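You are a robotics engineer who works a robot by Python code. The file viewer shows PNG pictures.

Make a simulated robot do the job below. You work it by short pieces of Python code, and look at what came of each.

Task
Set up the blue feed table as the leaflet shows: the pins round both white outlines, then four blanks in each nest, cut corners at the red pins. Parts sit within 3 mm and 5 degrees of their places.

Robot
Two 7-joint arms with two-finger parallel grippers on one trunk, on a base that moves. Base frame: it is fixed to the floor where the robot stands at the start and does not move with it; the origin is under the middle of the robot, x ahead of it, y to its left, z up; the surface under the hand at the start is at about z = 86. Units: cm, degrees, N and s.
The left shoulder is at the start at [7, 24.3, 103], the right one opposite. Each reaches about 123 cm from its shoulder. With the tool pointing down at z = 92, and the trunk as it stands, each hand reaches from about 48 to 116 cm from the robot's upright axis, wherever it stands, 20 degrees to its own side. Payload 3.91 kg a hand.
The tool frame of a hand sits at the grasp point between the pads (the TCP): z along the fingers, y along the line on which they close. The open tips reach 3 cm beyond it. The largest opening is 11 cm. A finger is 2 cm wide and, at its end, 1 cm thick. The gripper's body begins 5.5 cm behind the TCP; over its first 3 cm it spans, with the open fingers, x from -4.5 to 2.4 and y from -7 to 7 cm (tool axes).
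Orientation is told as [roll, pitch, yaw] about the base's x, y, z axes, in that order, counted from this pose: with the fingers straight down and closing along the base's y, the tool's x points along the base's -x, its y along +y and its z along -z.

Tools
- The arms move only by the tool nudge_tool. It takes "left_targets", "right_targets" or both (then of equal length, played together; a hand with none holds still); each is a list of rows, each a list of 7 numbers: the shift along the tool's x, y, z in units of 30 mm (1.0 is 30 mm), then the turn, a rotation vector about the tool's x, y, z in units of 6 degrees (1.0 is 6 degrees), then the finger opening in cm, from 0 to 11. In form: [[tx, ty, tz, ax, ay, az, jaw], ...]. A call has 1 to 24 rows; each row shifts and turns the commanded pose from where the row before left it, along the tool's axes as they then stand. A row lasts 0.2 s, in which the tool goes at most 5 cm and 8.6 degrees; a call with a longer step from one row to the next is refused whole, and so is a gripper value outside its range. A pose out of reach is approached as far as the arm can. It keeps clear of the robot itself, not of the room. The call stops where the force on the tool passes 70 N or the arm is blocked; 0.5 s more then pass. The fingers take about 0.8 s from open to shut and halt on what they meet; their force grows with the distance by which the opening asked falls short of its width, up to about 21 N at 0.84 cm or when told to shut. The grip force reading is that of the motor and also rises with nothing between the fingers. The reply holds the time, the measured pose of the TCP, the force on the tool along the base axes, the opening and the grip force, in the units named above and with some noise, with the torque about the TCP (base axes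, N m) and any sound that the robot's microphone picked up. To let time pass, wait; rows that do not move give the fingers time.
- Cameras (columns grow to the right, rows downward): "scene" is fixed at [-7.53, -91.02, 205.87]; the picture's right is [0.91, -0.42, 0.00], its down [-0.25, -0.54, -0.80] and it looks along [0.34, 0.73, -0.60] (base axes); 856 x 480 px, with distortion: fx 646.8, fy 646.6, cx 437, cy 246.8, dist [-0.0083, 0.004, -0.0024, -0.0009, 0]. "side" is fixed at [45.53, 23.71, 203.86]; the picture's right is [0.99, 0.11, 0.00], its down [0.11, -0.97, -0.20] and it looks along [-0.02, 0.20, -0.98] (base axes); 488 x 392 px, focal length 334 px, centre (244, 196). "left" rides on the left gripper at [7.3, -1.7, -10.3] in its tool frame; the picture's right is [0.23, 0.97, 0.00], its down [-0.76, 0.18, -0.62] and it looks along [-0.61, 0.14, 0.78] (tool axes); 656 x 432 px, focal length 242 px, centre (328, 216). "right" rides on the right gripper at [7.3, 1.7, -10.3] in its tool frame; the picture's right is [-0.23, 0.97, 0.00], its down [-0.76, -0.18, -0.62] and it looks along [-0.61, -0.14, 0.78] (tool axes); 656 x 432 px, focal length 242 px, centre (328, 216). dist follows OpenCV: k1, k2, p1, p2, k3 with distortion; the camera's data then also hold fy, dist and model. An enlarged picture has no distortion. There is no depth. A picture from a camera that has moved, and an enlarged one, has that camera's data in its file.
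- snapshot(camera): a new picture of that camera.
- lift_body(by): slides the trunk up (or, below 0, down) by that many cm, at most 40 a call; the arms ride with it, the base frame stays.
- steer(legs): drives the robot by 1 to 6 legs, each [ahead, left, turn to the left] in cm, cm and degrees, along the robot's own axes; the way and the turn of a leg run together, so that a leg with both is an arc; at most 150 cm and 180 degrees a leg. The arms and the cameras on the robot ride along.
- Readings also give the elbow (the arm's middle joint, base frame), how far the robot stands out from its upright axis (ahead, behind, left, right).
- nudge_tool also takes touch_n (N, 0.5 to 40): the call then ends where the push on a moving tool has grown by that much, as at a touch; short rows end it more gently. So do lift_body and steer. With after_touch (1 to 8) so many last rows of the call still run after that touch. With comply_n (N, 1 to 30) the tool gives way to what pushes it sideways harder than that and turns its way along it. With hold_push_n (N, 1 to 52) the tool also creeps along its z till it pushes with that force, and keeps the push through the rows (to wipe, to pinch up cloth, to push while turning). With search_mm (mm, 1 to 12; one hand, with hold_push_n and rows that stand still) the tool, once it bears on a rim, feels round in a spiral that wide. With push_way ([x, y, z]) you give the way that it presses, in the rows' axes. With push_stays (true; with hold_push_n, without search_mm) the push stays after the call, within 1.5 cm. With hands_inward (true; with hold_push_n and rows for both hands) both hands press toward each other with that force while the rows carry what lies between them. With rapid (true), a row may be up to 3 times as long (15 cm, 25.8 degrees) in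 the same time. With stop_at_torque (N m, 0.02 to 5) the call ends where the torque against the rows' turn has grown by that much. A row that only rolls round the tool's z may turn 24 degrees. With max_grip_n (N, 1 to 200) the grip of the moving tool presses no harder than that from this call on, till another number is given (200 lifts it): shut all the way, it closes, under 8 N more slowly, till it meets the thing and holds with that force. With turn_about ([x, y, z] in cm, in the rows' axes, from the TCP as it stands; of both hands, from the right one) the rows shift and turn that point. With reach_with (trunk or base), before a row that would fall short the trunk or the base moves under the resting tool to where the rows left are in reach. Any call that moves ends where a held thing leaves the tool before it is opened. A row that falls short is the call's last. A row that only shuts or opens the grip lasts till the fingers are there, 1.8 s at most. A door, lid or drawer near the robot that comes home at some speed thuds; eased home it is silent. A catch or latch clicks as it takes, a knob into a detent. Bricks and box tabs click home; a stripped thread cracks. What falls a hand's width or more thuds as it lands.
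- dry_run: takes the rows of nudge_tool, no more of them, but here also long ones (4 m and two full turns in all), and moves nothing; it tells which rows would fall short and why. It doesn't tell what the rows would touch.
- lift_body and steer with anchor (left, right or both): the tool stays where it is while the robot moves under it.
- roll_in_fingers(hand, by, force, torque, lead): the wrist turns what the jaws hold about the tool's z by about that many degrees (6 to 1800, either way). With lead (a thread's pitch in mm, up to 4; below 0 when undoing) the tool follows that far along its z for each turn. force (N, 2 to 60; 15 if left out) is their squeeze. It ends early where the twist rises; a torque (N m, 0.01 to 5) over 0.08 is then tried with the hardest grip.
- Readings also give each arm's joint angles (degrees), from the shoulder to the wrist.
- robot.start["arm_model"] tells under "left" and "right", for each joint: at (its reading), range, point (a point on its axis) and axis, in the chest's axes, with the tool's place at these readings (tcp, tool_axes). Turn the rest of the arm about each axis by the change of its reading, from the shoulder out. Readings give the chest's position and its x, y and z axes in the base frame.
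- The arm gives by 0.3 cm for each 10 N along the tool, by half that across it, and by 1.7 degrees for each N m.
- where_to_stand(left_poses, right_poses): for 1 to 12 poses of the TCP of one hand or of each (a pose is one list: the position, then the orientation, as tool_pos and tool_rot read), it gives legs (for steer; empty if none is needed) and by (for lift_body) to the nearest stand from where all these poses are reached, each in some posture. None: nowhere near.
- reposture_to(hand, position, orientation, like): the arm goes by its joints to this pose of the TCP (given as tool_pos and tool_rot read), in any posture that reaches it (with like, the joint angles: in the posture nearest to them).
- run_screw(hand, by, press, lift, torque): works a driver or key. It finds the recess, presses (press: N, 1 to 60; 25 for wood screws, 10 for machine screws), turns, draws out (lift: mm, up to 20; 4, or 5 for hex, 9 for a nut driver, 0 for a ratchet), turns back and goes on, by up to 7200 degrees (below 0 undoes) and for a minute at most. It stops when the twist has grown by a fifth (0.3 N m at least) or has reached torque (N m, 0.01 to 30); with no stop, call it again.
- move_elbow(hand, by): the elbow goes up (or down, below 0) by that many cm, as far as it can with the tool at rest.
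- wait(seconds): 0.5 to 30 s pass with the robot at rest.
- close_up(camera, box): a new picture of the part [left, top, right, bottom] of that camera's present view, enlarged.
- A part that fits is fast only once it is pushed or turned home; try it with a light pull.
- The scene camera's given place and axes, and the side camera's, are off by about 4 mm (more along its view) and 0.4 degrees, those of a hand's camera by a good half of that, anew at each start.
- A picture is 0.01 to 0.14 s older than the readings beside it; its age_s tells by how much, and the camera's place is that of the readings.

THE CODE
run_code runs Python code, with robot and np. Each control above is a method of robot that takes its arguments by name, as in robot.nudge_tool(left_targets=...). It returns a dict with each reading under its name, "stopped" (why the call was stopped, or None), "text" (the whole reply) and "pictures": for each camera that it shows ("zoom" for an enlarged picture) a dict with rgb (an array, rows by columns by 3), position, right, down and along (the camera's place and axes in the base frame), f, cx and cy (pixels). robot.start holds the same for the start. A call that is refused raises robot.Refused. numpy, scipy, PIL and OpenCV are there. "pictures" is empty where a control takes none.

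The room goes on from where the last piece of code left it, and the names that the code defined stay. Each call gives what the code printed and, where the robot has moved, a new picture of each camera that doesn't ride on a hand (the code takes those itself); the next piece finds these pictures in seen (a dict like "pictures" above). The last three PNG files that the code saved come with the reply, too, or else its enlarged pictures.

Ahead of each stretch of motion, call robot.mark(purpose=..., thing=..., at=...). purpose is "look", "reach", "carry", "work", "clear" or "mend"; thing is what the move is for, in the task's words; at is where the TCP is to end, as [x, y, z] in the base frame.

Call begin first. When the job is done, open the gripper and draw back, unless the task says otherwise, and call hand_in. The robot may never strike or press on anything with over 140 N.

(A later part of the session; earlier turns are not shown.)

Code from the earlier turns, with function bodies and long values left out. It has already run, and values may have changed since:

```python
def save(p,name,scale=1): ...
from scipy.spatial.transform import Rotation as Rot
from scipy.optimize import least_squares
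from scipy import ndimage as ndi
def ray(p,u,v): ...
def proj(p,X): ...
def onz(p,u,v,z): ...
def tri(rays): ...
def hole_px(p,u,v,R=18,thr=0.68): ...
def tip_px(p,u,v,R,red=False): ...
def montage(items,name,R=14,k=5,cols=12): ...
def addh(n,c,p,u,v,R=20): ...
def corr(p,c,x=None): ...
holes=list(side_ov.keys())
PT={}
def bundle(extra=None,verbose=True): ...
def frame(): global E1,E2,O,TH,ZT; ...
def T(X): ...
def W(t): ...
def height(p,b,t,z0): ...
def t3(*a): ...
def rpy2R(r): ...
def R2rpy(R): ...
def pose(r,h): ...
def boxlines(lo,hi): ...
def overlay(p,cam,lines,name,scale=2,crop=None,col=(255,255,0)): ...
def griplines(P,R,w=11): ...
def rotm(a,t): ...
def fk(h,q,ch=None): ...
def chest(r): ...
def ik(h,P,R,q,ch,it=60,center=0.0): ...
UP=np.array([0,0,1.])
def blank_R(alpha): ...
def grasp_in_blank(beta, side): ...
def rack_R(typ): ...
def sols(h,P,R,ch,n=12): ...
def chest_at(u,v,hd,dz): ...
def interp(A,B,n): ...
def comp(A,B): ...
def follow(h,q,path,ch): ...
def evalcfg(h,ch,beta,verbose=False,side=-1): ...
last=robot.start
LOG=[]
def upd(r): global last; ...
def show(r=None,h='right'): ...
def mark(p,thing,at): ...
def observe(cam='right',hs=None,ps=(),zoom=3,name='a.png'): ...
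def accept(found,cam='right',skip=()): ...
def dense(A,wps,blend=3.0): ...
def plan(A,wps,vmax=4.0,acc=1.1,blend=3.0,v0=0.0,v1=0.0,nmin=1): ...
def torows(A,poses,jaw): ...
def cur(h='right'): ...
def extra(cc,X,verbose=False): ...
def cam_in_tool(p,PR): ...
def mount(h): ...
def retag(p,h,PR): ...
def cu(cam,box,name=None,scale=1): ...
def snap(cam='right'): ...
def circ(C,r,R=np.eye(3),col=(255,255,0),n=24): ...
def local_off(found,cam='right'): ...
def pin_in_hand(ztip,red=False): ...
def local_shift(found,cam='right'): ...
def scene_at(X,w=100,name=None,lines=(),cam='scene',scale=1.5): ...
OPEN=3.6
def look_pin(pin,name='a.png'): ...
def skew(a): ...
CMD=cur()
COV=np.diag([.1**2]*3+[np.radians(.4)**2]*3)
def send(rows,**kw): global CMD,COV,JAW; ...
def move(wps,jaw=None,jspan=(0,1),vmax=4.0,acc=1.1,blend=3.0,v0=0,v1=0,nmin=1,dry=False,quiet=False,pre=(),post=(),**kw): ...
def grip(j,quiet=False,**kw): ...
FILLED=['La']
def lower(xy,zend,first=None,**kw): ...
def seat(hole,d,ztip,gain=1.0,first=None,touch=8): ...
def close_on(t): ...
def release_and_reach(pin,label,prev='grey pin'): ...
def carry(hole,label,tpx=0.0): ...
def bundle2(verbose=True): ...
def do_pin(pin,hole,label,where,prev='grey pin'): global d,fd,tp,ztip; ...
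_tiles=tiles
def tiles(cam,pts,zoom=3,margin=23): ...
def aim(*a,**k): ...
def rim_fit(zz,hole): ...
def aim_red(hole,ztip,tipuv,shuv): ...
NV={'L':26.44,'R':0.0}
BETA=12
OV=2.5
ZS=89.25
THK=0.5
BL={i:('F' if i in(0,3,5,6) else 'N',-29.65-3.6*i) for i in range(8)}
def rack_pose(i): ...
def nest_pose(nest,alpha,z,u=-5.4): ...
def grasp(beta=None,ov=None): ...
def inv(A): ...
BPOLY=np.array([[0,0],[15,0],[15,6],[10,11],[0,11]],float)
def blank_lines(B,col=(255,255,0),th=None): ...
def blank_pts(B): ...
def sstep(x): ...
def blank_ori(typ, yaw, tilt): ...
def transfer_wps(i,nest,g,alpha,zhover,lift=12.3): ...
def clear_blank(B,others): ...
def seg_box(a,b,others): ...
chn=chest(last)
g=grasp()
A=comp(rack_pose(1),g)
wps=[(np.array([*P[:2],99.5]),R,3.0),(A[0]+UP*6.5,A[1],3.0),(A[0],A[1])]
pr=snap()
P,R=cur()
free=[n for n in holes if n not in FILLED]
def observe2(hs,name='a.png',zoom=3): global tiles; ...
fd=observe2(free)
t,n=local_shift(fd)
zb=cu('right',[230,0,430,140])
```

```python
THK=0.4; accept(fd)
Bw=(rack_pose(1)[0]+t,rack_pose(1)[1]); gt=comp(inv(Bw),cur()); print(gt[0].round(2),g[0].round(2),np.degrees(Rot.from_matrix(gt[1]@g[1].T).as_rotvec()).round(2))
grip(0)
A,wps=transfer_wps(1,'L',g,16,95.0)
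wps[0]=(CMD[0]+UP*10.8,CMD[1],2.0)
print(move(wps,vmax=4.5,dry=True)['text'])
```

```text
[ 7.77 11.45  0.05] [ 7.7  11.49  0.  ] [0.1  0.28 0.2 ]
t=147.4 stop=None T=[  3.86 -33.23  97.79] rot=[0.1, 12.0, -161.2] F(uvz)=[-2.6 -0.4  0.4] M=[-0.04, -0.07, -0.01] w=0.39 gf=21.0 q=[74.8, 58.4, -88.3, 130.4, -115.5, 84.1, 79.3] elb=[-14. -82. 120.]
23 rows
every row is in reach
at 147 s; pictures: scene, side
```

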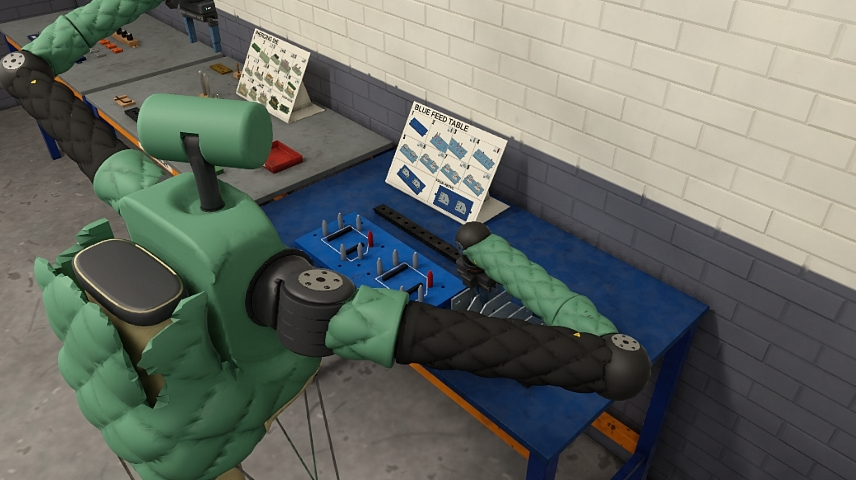

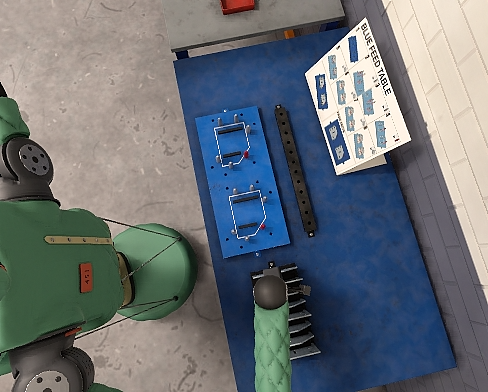

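```python
def simulate(r0,poses,center=0.0,it=10):
    ch=chest(r0); q=np.array(r0['right_joint angles']); P0,R0_,_,_=fk('right',q,ch); Pm,Rm=pose(r0,'right'); dP=P0-Pm; dR=R0_@Rm.T
    out=[]
    for P,R in poses:
        q,e,m,pts=ik('right',P+dP,dR@R,q,ch,it=it,center=center); out.append((q.copy(),e,m,pts))
    return out
# test the model on past moves
big=[k for k in range(1,len(LOG)) if np.linalg.norm(np.array(LOG[k]['right_tool_pos'])-LOG[k-1]['right_tool_pos'])>15 and k>1]
for k in [big[0]]+big[-3:]:
    a,b=LOG[k-1],LOG[k]; ps=interp(pose(a,'right'),pose(b,'right'),30)
    print('real',b['right_joint angles'],np.round(b['right_elbow'],0),'from',np.round(a['right_elbow'],0)); o=simulate(a,ps)[-1]; print(' sim',o[0].round(1),o[3][3].round(0))
ps=plan(CMD,wps,4.5,1.1)+interp(wps[-1],comp(nest_pose('L',16,ZS+.2),g),3)
for c in(0,):
    o=simulate(last,ps,c)
    for x in o[::3]+o[-1:]: print(x[0].round(0),round(x[1],2),round(x[2]),T(x[3][3]).round(0),round(seg_box(x[3][3],x[3][5],[0,2,3,4,5,6,7]),1),round(seg_box(x[3][1],x[3][3],[0,2,3,4,5,6,7]),1))
```

```text
real [83.1, -10.3, -90.6, 56.9, -96.2, 86.2, -16.8] [ 51.  28. 122.] from [ 63.  -3. 128.]
 sim [  79.7  -10.5  -84.8   56.8 -102.5   89.8  -17.2] [ 50.  28. 119.]
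real [79.4, 21.7, -93.3, 89.9, -100.1, 82.6, -15.0] [ 62.   0. 119.] from [ 59.  14. 118.]
 sim [ 80.2  21.9 -94.5  90.  -99.5  81.6 -15. ] [ 62.   1. 120.]
real [79.4, 35.2, -95.0, 117.8, -103.1, 84.2, -0.5] [ 62. -13. 120.] from [ 62.   0. 119.]
 sim [  79.2   35.2  -94.7  117.9 -103.2   84.3   -0.4] [ 62. -12. 120.]
real [74.9, 58.4, -88.3, 130.4, -115.2, 84.1, 78.9] [ 55. -33. 120.] from [ 62. -12. 119.]
 sim [  73.5   58.7  -86.5  130.4 -115.4   84.8   78.3] [ 55. -33. 120.]
[  75.   59.  -88.  131. -115.   84.   79.] 0.0 13 [-14. -82. 121.] 20.1 35.7
[  81.   59.  -84.  132. -107.   89.   79.] 0.0 12 [-14. -82. 124.] 27.4 37.6
[ 82.  53. -79. 130. -99.  82.  70.] 0.0 14 [-10. -78. 124.] 29.2 34.7
[ 77.  47. -76. 123. -87.  71.  51.] 0.0 21 [ -7. -74. 121.] 25.8 29.7
[ 72.  38. -73. 112. -71.  70.  28.] 0.0 32 [ -4. -67. 115.] 19.9 21.6
[ 67.  25. -72.  97. -56.  80.  10.] 0.0 35 [ -1. -56. 110.] 12.7 12.7
[ 65.   8. -74.  74. -46.  97.  -2.] 0.0 18 [  0. -40. 106.] 9.1 9.1
[ 64.  -1. -76.  61. -46. 102.  -7.] 0.0 13 [ -1. -31. 106.] 8.7 8.8
[ 63.  -3. -77.  57. -47. 102. -11.] 0.0 13 [ -2. -30. 105.] 7.4 7.5
[ 62.  -3. -77.  56. -48. 102. -12.] 0.0 13 [ -2. -29. 104.] 6.8 6.8
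at 147 s; pictures: none, as the robot has not moved
```

```python
def simq(q,ch,poses,center=0.0):
    out=[]
    for P,R in poses:
        q,e,m,pts=ik('right',P+dP0,R,q,ch,it=12,center=center); out.append((q.copy(),e,m,pts))
    return out
dP0=fk('right',last['right_joint angles'],chest(last))[0]-cur()[0]
ORDER=[(1,'L'),(2,'R'),(0,'L'),(3,'R'),(4,'L'),(5,'R'),(6,'L'),(7,'R')]
def return_wps(S,i,g):
    A=comp(rack_pose(i),g); typ=BL[i][0]; top=A[0]+UP*7.5
    Rb=S[1]@g[1].T; a0=np.degrees(np.arcsin(Rb[2,1])); p0=S[0]+UP*6
    wps=[(p0,S[1],4.0)]
    for s in np.linspace(0,1,11)[1:-1]:
        r_=1-s; yaw=sstep(r_/0.8) if typ=='F' else sstep(r_/0.9); tl=sstep((r_-0.1)/0.9) if typ=='F' else sstep(r_/0.9)
        R=blank_ori(typ,yaw,90+(a0-90)*tl)@g[1]; e=sstep(s)*0.5+0.5*s; p=p0+(top-p0)*e; p[2]=p0[2]+(top[2]-p0[2])*sstep(s/0.4)
        wps.append((p,R,3.0))
    return wps+[(top,A[1],3.0),A]
for dz,eb in((12.3,0),(0,10),(12.3,5)):
    ch=chest(last); ch=(ch[0]+UP*dz,ch[1]); q=np.array(last['right_joint angles']); print('--- trunk +',dz,'elbow +',eb)
    if eb:
        z0=fk('right',q,ch)[2][3][2]; P_,R_,_,_=fk('right',q,ch)
        while fk('right',q,ch)[2][3][2]<z0+eb: q[2]-=1; q,_,_,_=ik('right',P_,R_,q,ch)
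    for k,(i,nest) in enumerate(ORDER):
        rest=[j for j,_ in ORDER[k+1:]]
        A,w=transfer_wps(i,nest,g,16,95); B=comp(nest_pose(nest,16,ZS+.2+.4*(k//2)),g)
        if k==0 and dz: A=(A[0]+UP*dz,A[1]); w=w[1:]
        o=simq(q,ch,plan(A,w,4.5,1.1)+[B]); q=o[-1][0]
        s=f'{i}{nest} margin {min(x[2]-10*x[1] for x in o):.0f} clear {min(min(seg_box(x[3][3],x[3][5],rest),seg_box(x[3][1],x[3][3],rest)) for x in o):.1f} q {q.round(0)} elb {T(o[-1][3][3]).round(0)}'
        if k<7:
            S=(B[0]+E1*3.5,B[1]); o=simq(q,ch,plan(S,return_wps(S,ORDER[k+1][0],g),4.5,1.1)); q=o[-1][0]; s+=f' | back margin {min(x[2]-10*x[1] for x in o):.0f} n {len(o)} elb z {o[-1][3][3][2]:.0f}'
        print(s)
```

```text
--- trunk + 12.3 elbow + 0
1L margin 11 clear 16.2 q [ 58.  -8. -83.  41. -51. 104. -25.] elb [ -5. -25. 114.] | back margin 6 n 23 elb z 130
2R margin 13 clear 7.4 q [ 60.  21. -89.  72. -45. 101. -25.] elb [ -3. -52. 115.] | back margin 11 n 23 elb z 127
0L margin 12 clear 20.8 q [ 60.  -8. -86.  41. -47. 103. -25.] elb [ -5. -25. 115.] | back margin 7 n 24 elb z 130
3R margin 15 clear 13.7 q [ 61.  21. -92.  72. -43. 100. -26.] elb [ -2. -52. 116.] | back margin 12 n 22 elb z 134
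4L margin 13 clear 20.2 q [ 61.  -8. -90.  42. -43. 102. -26.] elb [ -4. -25. 116.] | back margin 8 n 24 elb z 133
5R margin 17 clear 17.9 q [ 64.  21. -95.  73. -40.  98. -28.] elb [ -2. -52. 118.] | back margin 13 n 23 elb z 134
6L margin 14 clear 20.2 q [ 63.  -7. -92.  43. -41. 101. -26.] elb [ -4. -25. 116.] | back margin 9 n 25 elb z 137
7R margin 15 clear 99.0 q [  67.   21. -100.   73.  -37.   96.  -30.] elb [ -0. -52. 120.]
--- trunk + 0 elbow + 10
1L margin 12 clear 10.9 q [ 68.  -3. -89.  56. -37.  98. -17.] elb [ -0. -30. 109.] | back margin 12 n 23 elb z 132
2R margin 12 clear 7.3 q [ 73.  25. -98.  82. -32.  96. -23.] elb [  1. -55. 113.] | back margin 16 n 23 elb z 124
0L margin 19 clear 17.5 q [ 71.  -3. -95.  56. -31.  96. -20.] elb [  1. -29. 111.] | back margin 14 n 24 elb z 125
3R margin 17 clear 12.4 q [  75.   25. -101.   82.  -30.   95.  -24.] elb [  1. -55. 115.] | back margin 12 n 22 elb z 133
4L margin 11 clear 20.0 q [ 72.  -3. -96.  56. -30.  96. -20.] elb [  1. -30. 112.] | back margin 14 n 24 elb z 126
5R margin 16 clear 15.4 q [  76.   25. -101.   83.  -29.   94.  -24.] elb [  1. -55. 115.] | back margin 17 n 23 elb z 126
6L margin 19 clear 20.2 q [ 73.  -3. -98.  57. -28.  95. -20.] elb [  1. -30. 113.] | back margin 13 n 25 elb z 131
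7R margin 14 clear 99.0 q [  81.   23. -109.   83.  -24.   92.  -29.] elb [  3. -54. 120.]
--- trunk + 12.3 elbow + 5
1L margin 13 clear 18.1 q [ 61.  -8. -89.  41. -45. 102. -27.] elb [ -4. -25. 115.] | back margin 7 n 23 elb z 135
2R margin 13 clear 8.8 q [ 64.  21. -97.  72. -39.  97. -29.] elb [ -1. -52. 118.] | back margin 14 n 23 elb z 131
0L margin 14 clear 22.1 q [ 63.  -8. -94.  41. -40. 101. -28.] elb [ -4. -25. 116.] | back margin 8 n 24 elb z 133
3R margin 19 clear 15.8 q [  66.   21. -100.   72.  -37.   96.  -30.] elb [ -1. -52. 120.] | back margin 15 n 22 elb z 138
4L margin 13 clear 20.2 q [ 64.  -8. -97.  42. -37. 100. -28.] elb [ -3. -25. 117.] | back margin 9 n 24 elb z 135
5R margin 20 clear 20.2 q [  68.   21. -103.   73.  -35.   95.  -31.] elb [ -0. -51. 121.] | back margin 16 n 23 elb z 136
6L margin 15 clear 20.2 q [ 65.  -8. -99.  43. -34.  99. -29.] elb [ -3. -25. 118.] | back margin 10 n 25 elb z 141
7R margin 15 clear 99.0 q [  72.   20. -110.   73.  -30.   93.  -35.] elb [  1. -51. 124.]
at 147 s; pictures: none, as the robot has not moved
```

```python
mark('carry','blank 1 to the left nest',comp(nest_pose('L',16,ZS+.2),g)[0])
r=upd(robot.lift_body(by=12.3)); show(r)
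CMD=(CMD[0]+UP*12.3,CMD[1]); COV=COV+np.diag([.1**2,.1**2,.15**2,0,0,0]); print(T(CMD[0]).round(2))
def held_view(gt,name='a.png'):
    p=snap(); overlay(p,'right',blank_lines(comp(cur(),inv(gt)),(0,255,0)),name,2); return p
held_view(gt)
A,wps=transfer_wps(1,'L',gt,16,95.3); wps=wps[1:]
print(move(wps,vmax=4.5,dry=True)['text'])
```

```text
t=149.4 stop=None T=[  3.82 -33.1  109.85] rot=[-0.1, 11.9, -161.3] F(uvz)=[ 1.1 -0.3 -4.6] M=[-0.02, 0.02, 0.0] w=0.39 gf=21.0 q=[75.0, 58.4, -88.6, 130.5, -115.4, 83.9, 79.4] elb=[-14. -81. 133.]
[  3.83 -33.25 110.1 ]
20 rows
every row is in reach
at 149 s; pictures: scene, side, a.png
```

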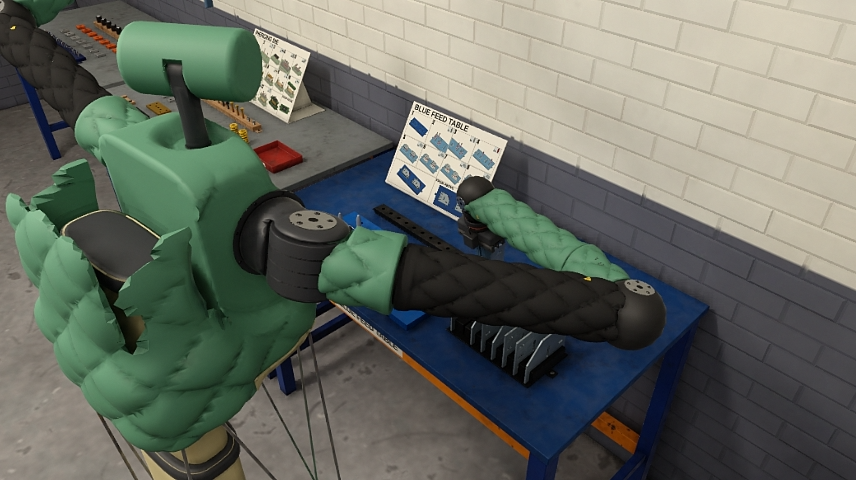

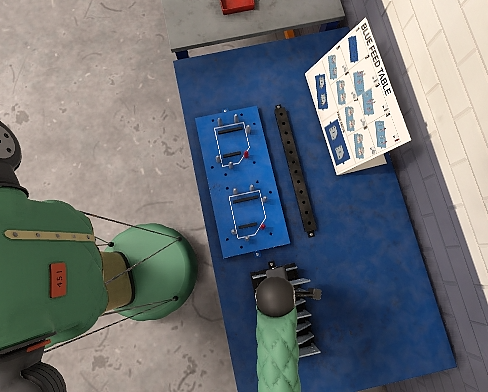

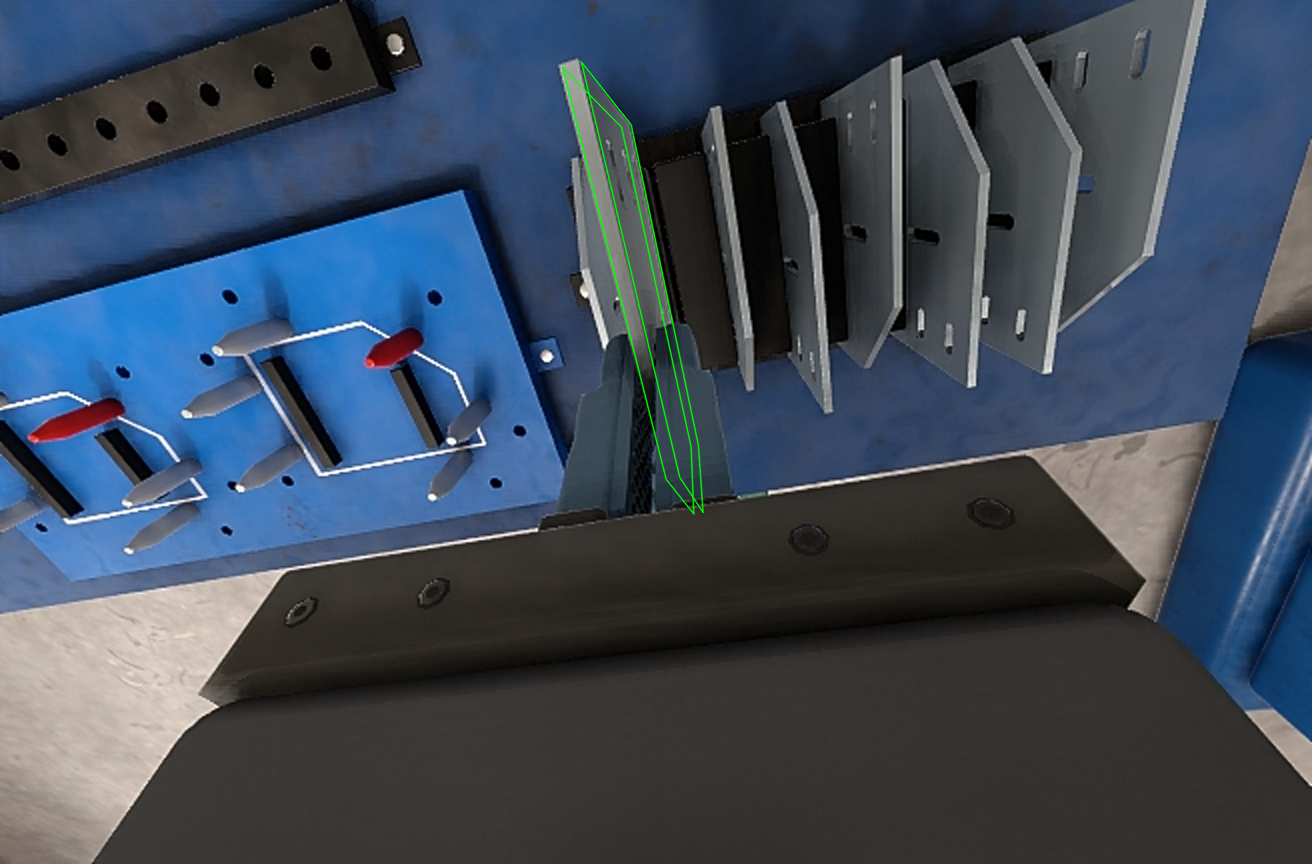

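```python
_send=send
def send(rows,**kw):
    global CMD,COV
    held=rows[-1][6]==0
    if not held: return _send(rows,**kw)
    # with a load the arm sags: keep the commanded pose by dead reckoning only
    P,R=CMD; C=COV.copy(); r=_send(rows,**kw)
    if not r['stopped']:
        P0=P
        for w in rows: P=P+R@np.array(w[:3])*3; R=R@Rot.from_rotvec(np.radians(np.array(w[3:6])*6)).as_matrix()
        F=np.eye(6); F[:3,3:]=-skew(P-P0); COV=F@C@F.T+np.diag([.015**2]*3+[np.radians(.02)**2]*3); CMD=(P,R)
    return r
r=move(wps,vmax=4.3,acc=1.0); print(T(CMD[0]).round(2))
B=comp(cur(),inv(gt)); print('blank corners',T(B[0]+np.c_[BPOLY,np.zeros(5)]@B[1].T).round(2))
held_view(gt)
zs=scene_at(W([0,18,92]),81,'b.png',blank_lines(B,(0,255,0)),cam='side',scale=2.5)
zc=scene_at(W([0,18,92]),140,'c.png',blank_lines(B,(0,255,0)))
```

```text
t=154.1 stop=None T=[ 5.56 17.8  98.5 ] rot=[-73.7, 3.7, -82.7] F(uvz)=[-1.1 -0.2 -4.2] M=[0.09, -0.25, 0.01] w=0.39 gf=20.9 q=[60.1, -4.2, -80.0, 51.3, -50.2, 102.3, -18.3] elb=[ -3. -28. 115.]
   track err (array([-0.03,  0.06, -0.01]), array([ 0.26, -0.55, -0.16]))
[ 5.6  17.74 98.51]
blank corners [[-5.37 25.61 95.19]
 [-5.42 10.61 95.17]
 [ 0.33 10.6  96.88]
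 [ 5.14 15.58 98.32]
 [ 5.17 25.58 98.33]]
at 154 s; pictures: scene, side, a.png, b.png, c.png
```

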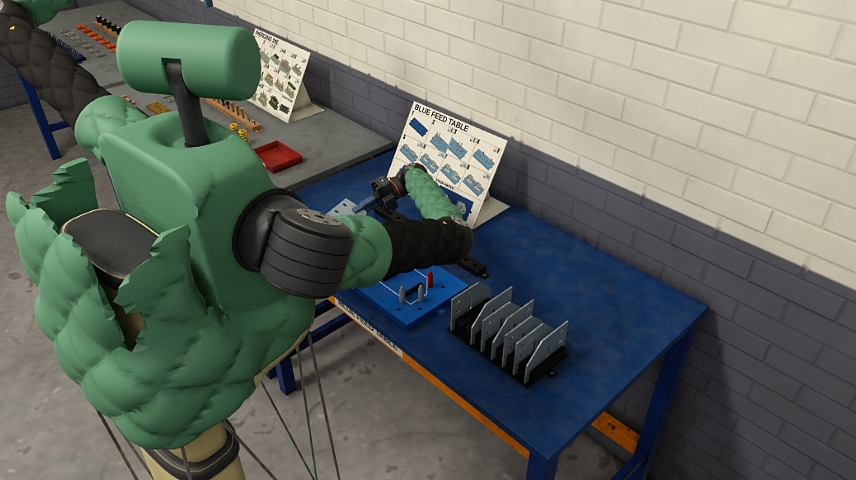

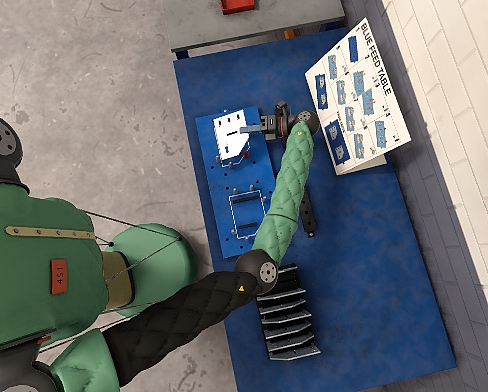

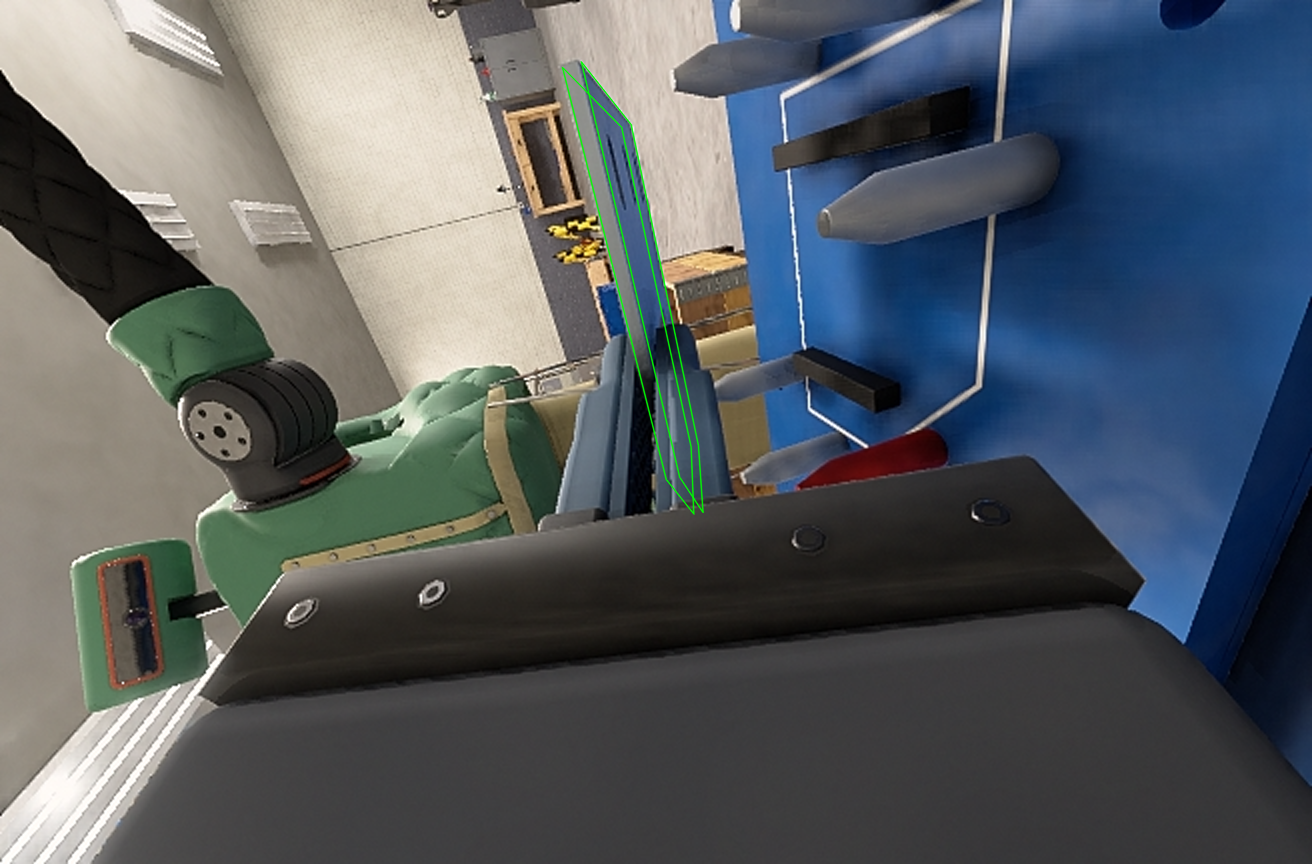

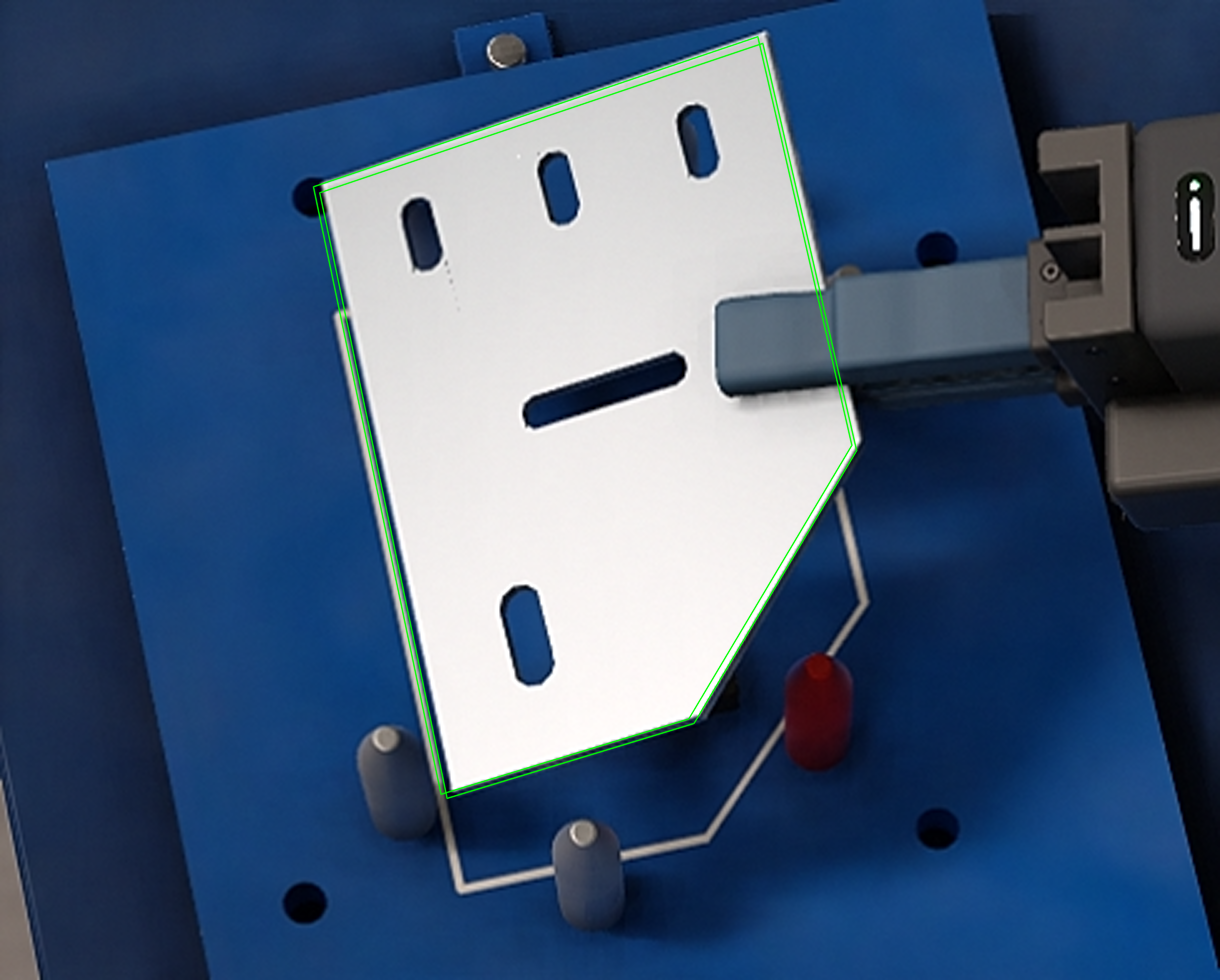

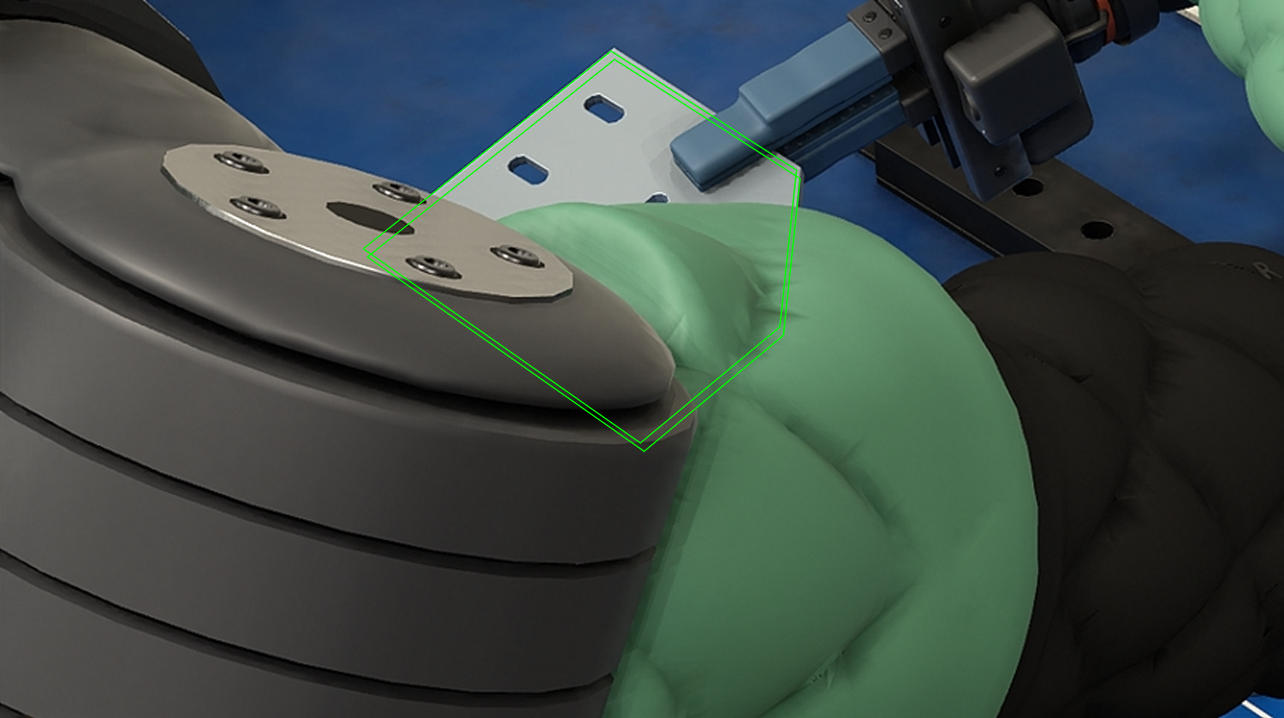

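```python
def fit_blank(p,cam,B,skip=lambda l,w:(w>10 and 5.0<l<9.6),dz=0.0,search=0.45,draw=None,occl=None):
    q=corr(p,cam); im=ndi.gaussian_filter(np.asarray(p['rgb']).astype(float).mean(2),0.6); x=np.zeros(3)
    def pose_of(x):
        Rz=Rot.from_euler('z',x[2],degrees=True).as_matrix(); c=B[0]+B[1]@np.array([7.5,5.5,0])
        return (c+Rz@(B[0]-c)+x[0]*E1+x[1]*E2+dz*UP,Rz@B[1])
    for it,sr_ in enumerate((search,0.16)):
        Bx=pose_of(x); S=[]
        for k in range(5):
            a,b=BPOLY[k],BPOLY[(k+1)%5]; L=np.linalg.norm(b-a); nrm=np.array([b[1]-a[1],a[0]-b[0]])/L
            for s in np.arange(0.6,L-0.5,0.4):
                m=a+(b-a)*s/L
                if skip(*m): continue
                tt=np.linspace(-sr_,sr_,61); pts=np.c_[m+tt[:,None]*nrm,np.full(61,THK/2)]
                uv=proj(q,Bx[0]+pts@Bx[1].T)
                if uv.min()<2 or uv[:,0].max()>im.shape[1]-2 or uv[:,1].max()>im.shape[0]-2: continue
                pr_=ndi.map_coordinates(im,[uv[:,1]-.5,uv[:,0]-.5],order=1); gr=np.abs(np.gradient(pr_))
                pk=[j for j in range(1,60) if gr[j]>=gr[j-1] and gr[j]>=gr[j+1] and gr[j]>0.45*gr.max()]
                if not pk or gr.max()*61/(2*sr_)<40: continue
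                S.append((m,nrm,uv[pk[0]],k))
        def res(x):
            Bx=pose_of(x); out=[]
            for m,nrm,uv,k in S:
                o,d=ray(q,*uv); o=Bx[1].T@(o-Bx[0]); d=Bx[1].T@d; X=o+d*(THK/2-o[2])/d[2]; out.append((X[:2]-m)@nrm)
            return np.array(out)
        s=least_squares(res,x,loss='cauchy',f_scale=0.04); x=s.x
    ks=np.array([z[3] for z in S]); rep=[(int((ks==k).sum()),round(float(np.median(s.fun[ks==k])),2) if (ks==k).any() else None) for k in range(5)]
    if draw: overlay(p,cam,blank_lines(pose_of(x),(0,255,0))[5:],draw,2)
    return pose_of(x),x,rep
def nest_err(B,nest):
    t=T(B[0]+B[1]@np.array([7.5,0,0])); yaw=np.degrees(np.arctan2(B[1][:,0]@E1,-B[1][:,0]@E2))
    return np.array([t[0],t[1]-(NV[nest]-8.425),t[2],yaw,np.degrees(np.arcsin(B[1][2,1])),np.degrees(np.arcsin(B[1][2,0]))])
Bf,x,rep=fit_blank(zs,'side',B,draw='b.png'); print(x.round(2),rep); print('front u, v err, z, yaw, tilt, roll:',nest_err(B,'L').round(2),nest_err(Bf,'L').round(2))
zh=cu('right',[260,0,560,200]); 
overlay(zh,'right',blank_lines(B,(0,255,0))+sum([circ(PT['L'+k]+UP*5.45,0.3)+circ(PT['L'+k]+UP*3.85,0.8)[::2]+circ(PT['L'+k],0.8)[::2] for k in 'abcde'],[]),'a.png',2);
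```

```text
[0.23 0.06 0.37] [(35, -0.01), (13, 0.02), (15, -0.0), (12, -0.01), (25, 0.0)]
front u, v err, z, yaw, tilt, roll: [-5.4   0.1  95.18 -0.16 16.6  -0.07] [-5.17  0.13 95.18  0.21 16.6  -0.07]
at 154 s; pictures: b.png, a.png
```

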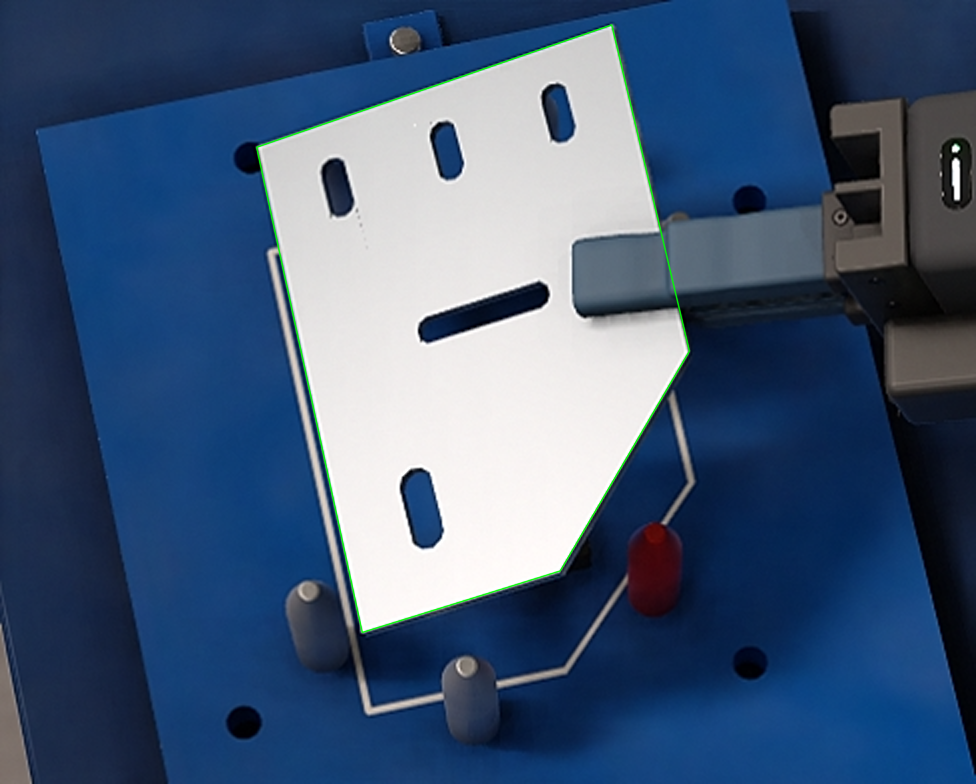

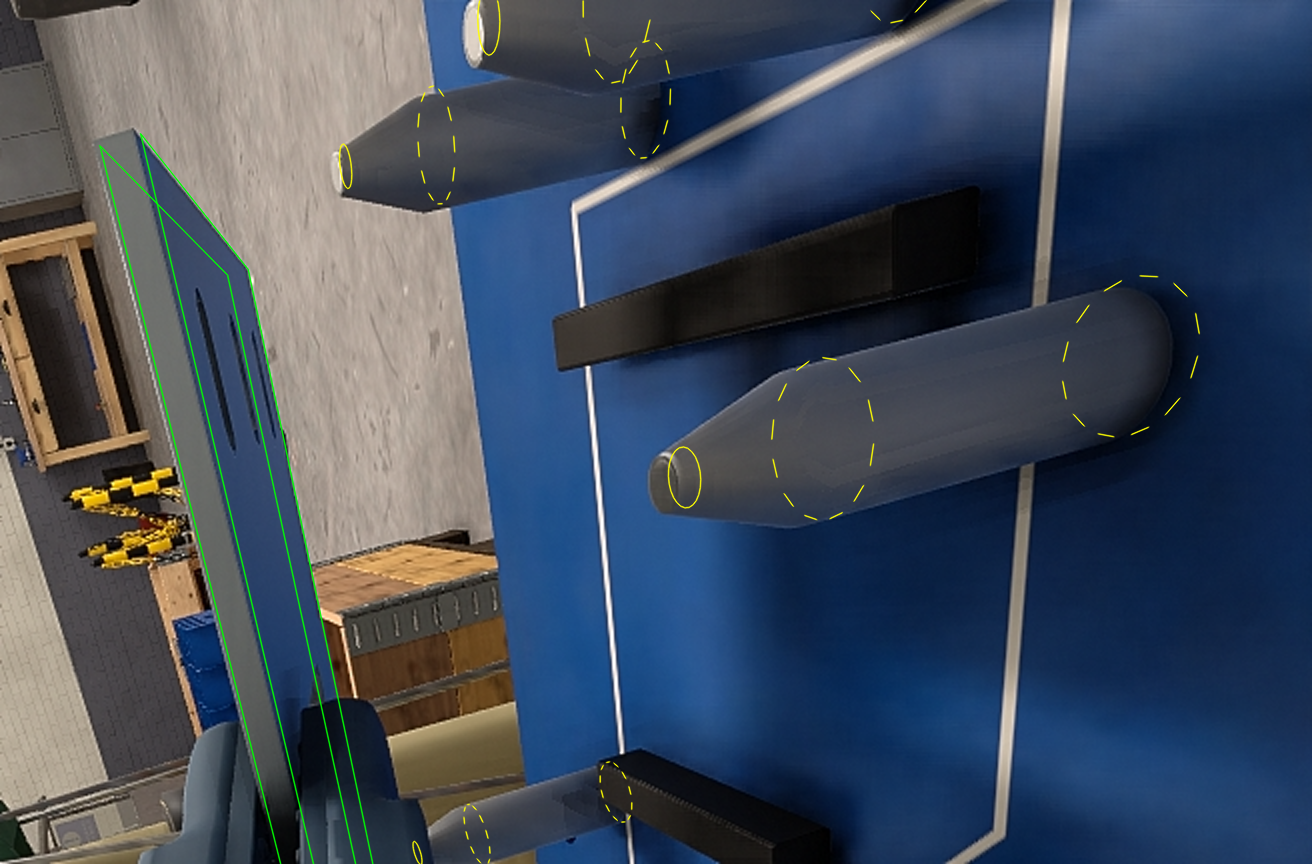

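```python
def body_low(P,R,j=0.4):
    pts=np.array([[x,y,z] for x in(-2.4,2.4) for y in(5.5,) for z in(-5.5,-7.5)]+[[x,j/2+1.0,3] for x in(-1,1)]+[[x,j/2+1.5,0.7] for x in(-1.1,1.1)]+[[x,5.0,-10.5] for x in(-2.4,2.4)])
    return T(P+pts@R.T)
def lay_plan(Bf,nest,zs,alpha,u=-5.4,over=0.25):
    # motion (world) that brings the measured blank to its entry pose; applied to the commanded pose
    Bt=nest_pose(nest,alpha,Bf[0][2],u); Bt=(Bt[0]+UP*(T(Bf[0]+Bf[1][:,0]*7.5)[2]-Bf[0][2]),Bt[1])
    D=comp(Bt,inv(Bf)); C1=comp(D,CMD); drop=Bt[0][2]-(zs+THK/2)+over
    return C1,drop
Bf2=(Bf[0]+E2*0.03-UP*0.08,Bf[1])
C1,drop=lay_plan(Bf2,'L',ZS,17.5); print(T(C1[0])-T(CMD[0]),np.degrees(Rot.from_matrix(C1[1]@CMD[1].T).as_rotvec()).round(2),drop)
print(body_low(C1[0]-UP*drop,C1[1]).round(2))
def lay_down(C1,drop,touch=4):
    A=CMD; zs=[]; d=0
    while d<drop-1e-6:
        d=min(drop,d+(0.5 if d<drop-1.0 else 0.25)); zs.append(d)
    rv=Rot.from_matrix(C1[1]@A[1].T).as_rotvec(); ps=[]
    for k,d in enumerate(zs):
        s=min(1,(k+1)/2); ps.append((A[0]+(C1[0]-A[0])*s-UP*d,Rot.from_rotvec(rv*s).as_matrix()@A[1]))
    r=send(torows(A,ps,0.0),touch_n=touch); show(r); return r
```

```text
[-0.2898255  -0.19441344  0.1687944 ] [ 0.22 -0.87 -0.21] 5.8969474106606015
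[[11.58 14.07 88.94]
 [13.46 13.66 89.51]
 [12.53 18.77 89.24]
 [14.41 18.35 89.81]
 [ 2.65 17.19 90.71]
 [ 3.05 19.15 90.84]
 [ 4.93 16.62 90.88]
 [ 5.36 18.77 91.02]
 [16.12 13.03 90.84]
 [17.07 17.73 91.15]]
at 154 s; pictures: none, as the robot has not moved
```

```python
r=lay_down(C1,drop)
B=comp(cur(),inv(gt)); print(nest_err(B,'L').round(2))
zs=scene_at(W([0,18,90]),81,'b.png',blank_lines(B,(0,255,0))[5:],cam='side',scale=2)
Bf,x,rep=fit_blank(zs,'side',B,draw='b.png'); print(x.round(2),rep,nest_err(Bf,'L').round(2))
pr=snap(); save(pr,'a.png',2)
```

```text
t=157.1 stop=None T=[ 5.39 17.72 92.76] rot=[-73.2, 3.6, -82.7] F(uvz)=[-0.1 -0.6 -4.9] M=[0.01, -0.26, -0.01] w=0.39 gf=21.3 q=[58.0, -6.6, -81.7, 44.7, -52.6, 103.0, -23.8] elb=[ -5. -26. 113.]
[-5.55  0.01 89.35 -0.19 17.07  0.12]
[ 0.2 -0.   0.4] [(35, -0.01), (12, 0.01), (15, -0.01), (12, -0.03), (25, 0.01)] [-5.35 -0.03 89.35  0.21 17.07  0.12]
at 157 s; pictures: scene, side, b.png, a.png
```

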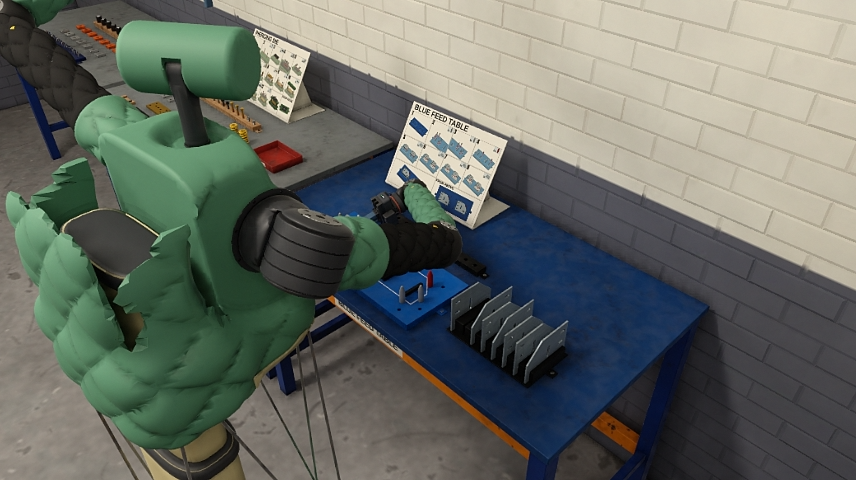

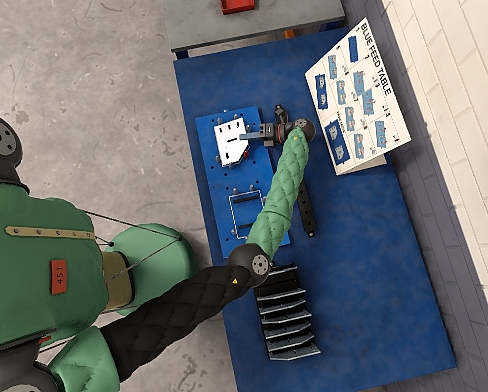

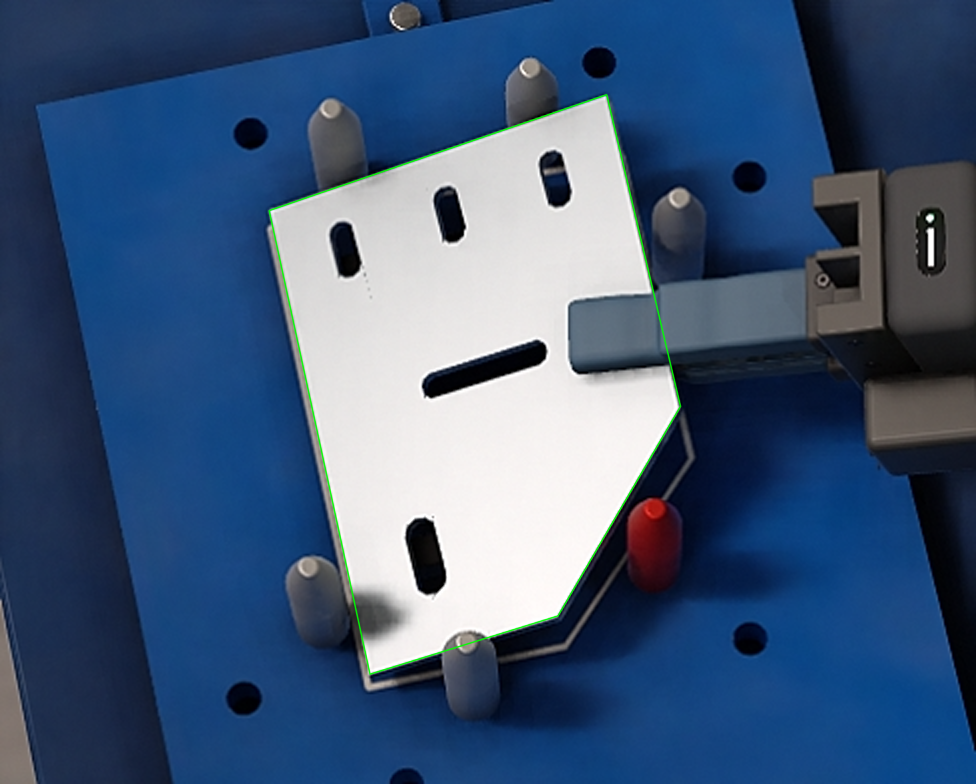

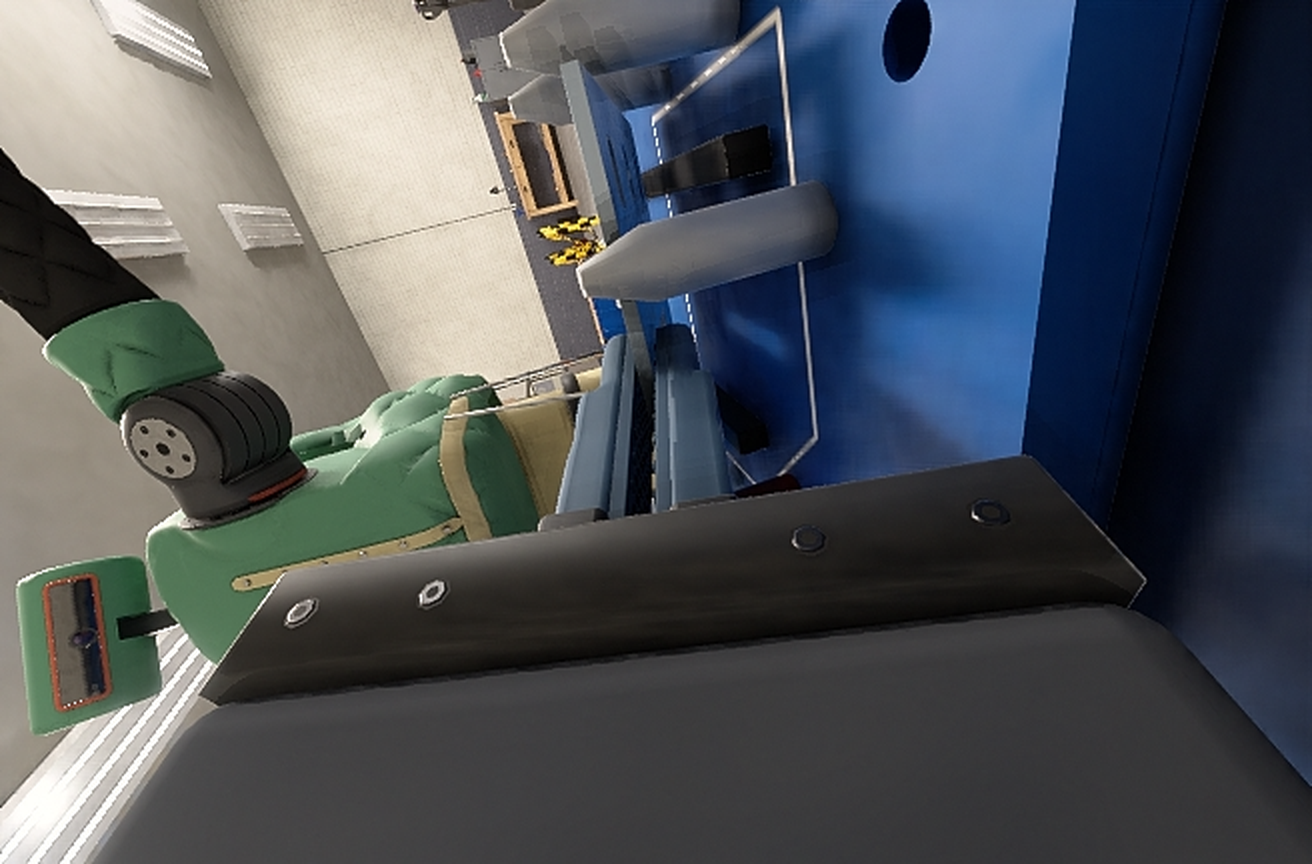

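```python
r=send([[0,0,0,0,0,0,j] for j in(1.2,2.1,3.0,3.9,4.8)]); show(r)
print([l for l in r['text'].split('\n') if not l.startswith(('left','right','chest','trunk','robot','stands'))])
pr=snap(); save(pr,'a.png',2)
zs=scene_at(W([0,18,90]),81,'b.png',blank_lines(nest_pose('L',0,ZS+.2,-5.5),(0,255,0))[5:],cam='side',scale=2)
```

```text
t=159.5 stop=None T=[ 5.36 17.73 92.77] rot=[-73.3, 3.5, -82.7] F(uvz)=[ 0.7 -0.8 -1.6] M=[-0.01, 0.02, -0.01] w=4.83 gf=1.2 q=[58.0, -6.6, -81.7, 44.7, -52.7, 102.9, -23.8] elb=[ -5. -26. 113.]
['clock: 159.5']
at 160 s; pictures: scene, side, a.png, b.png
```

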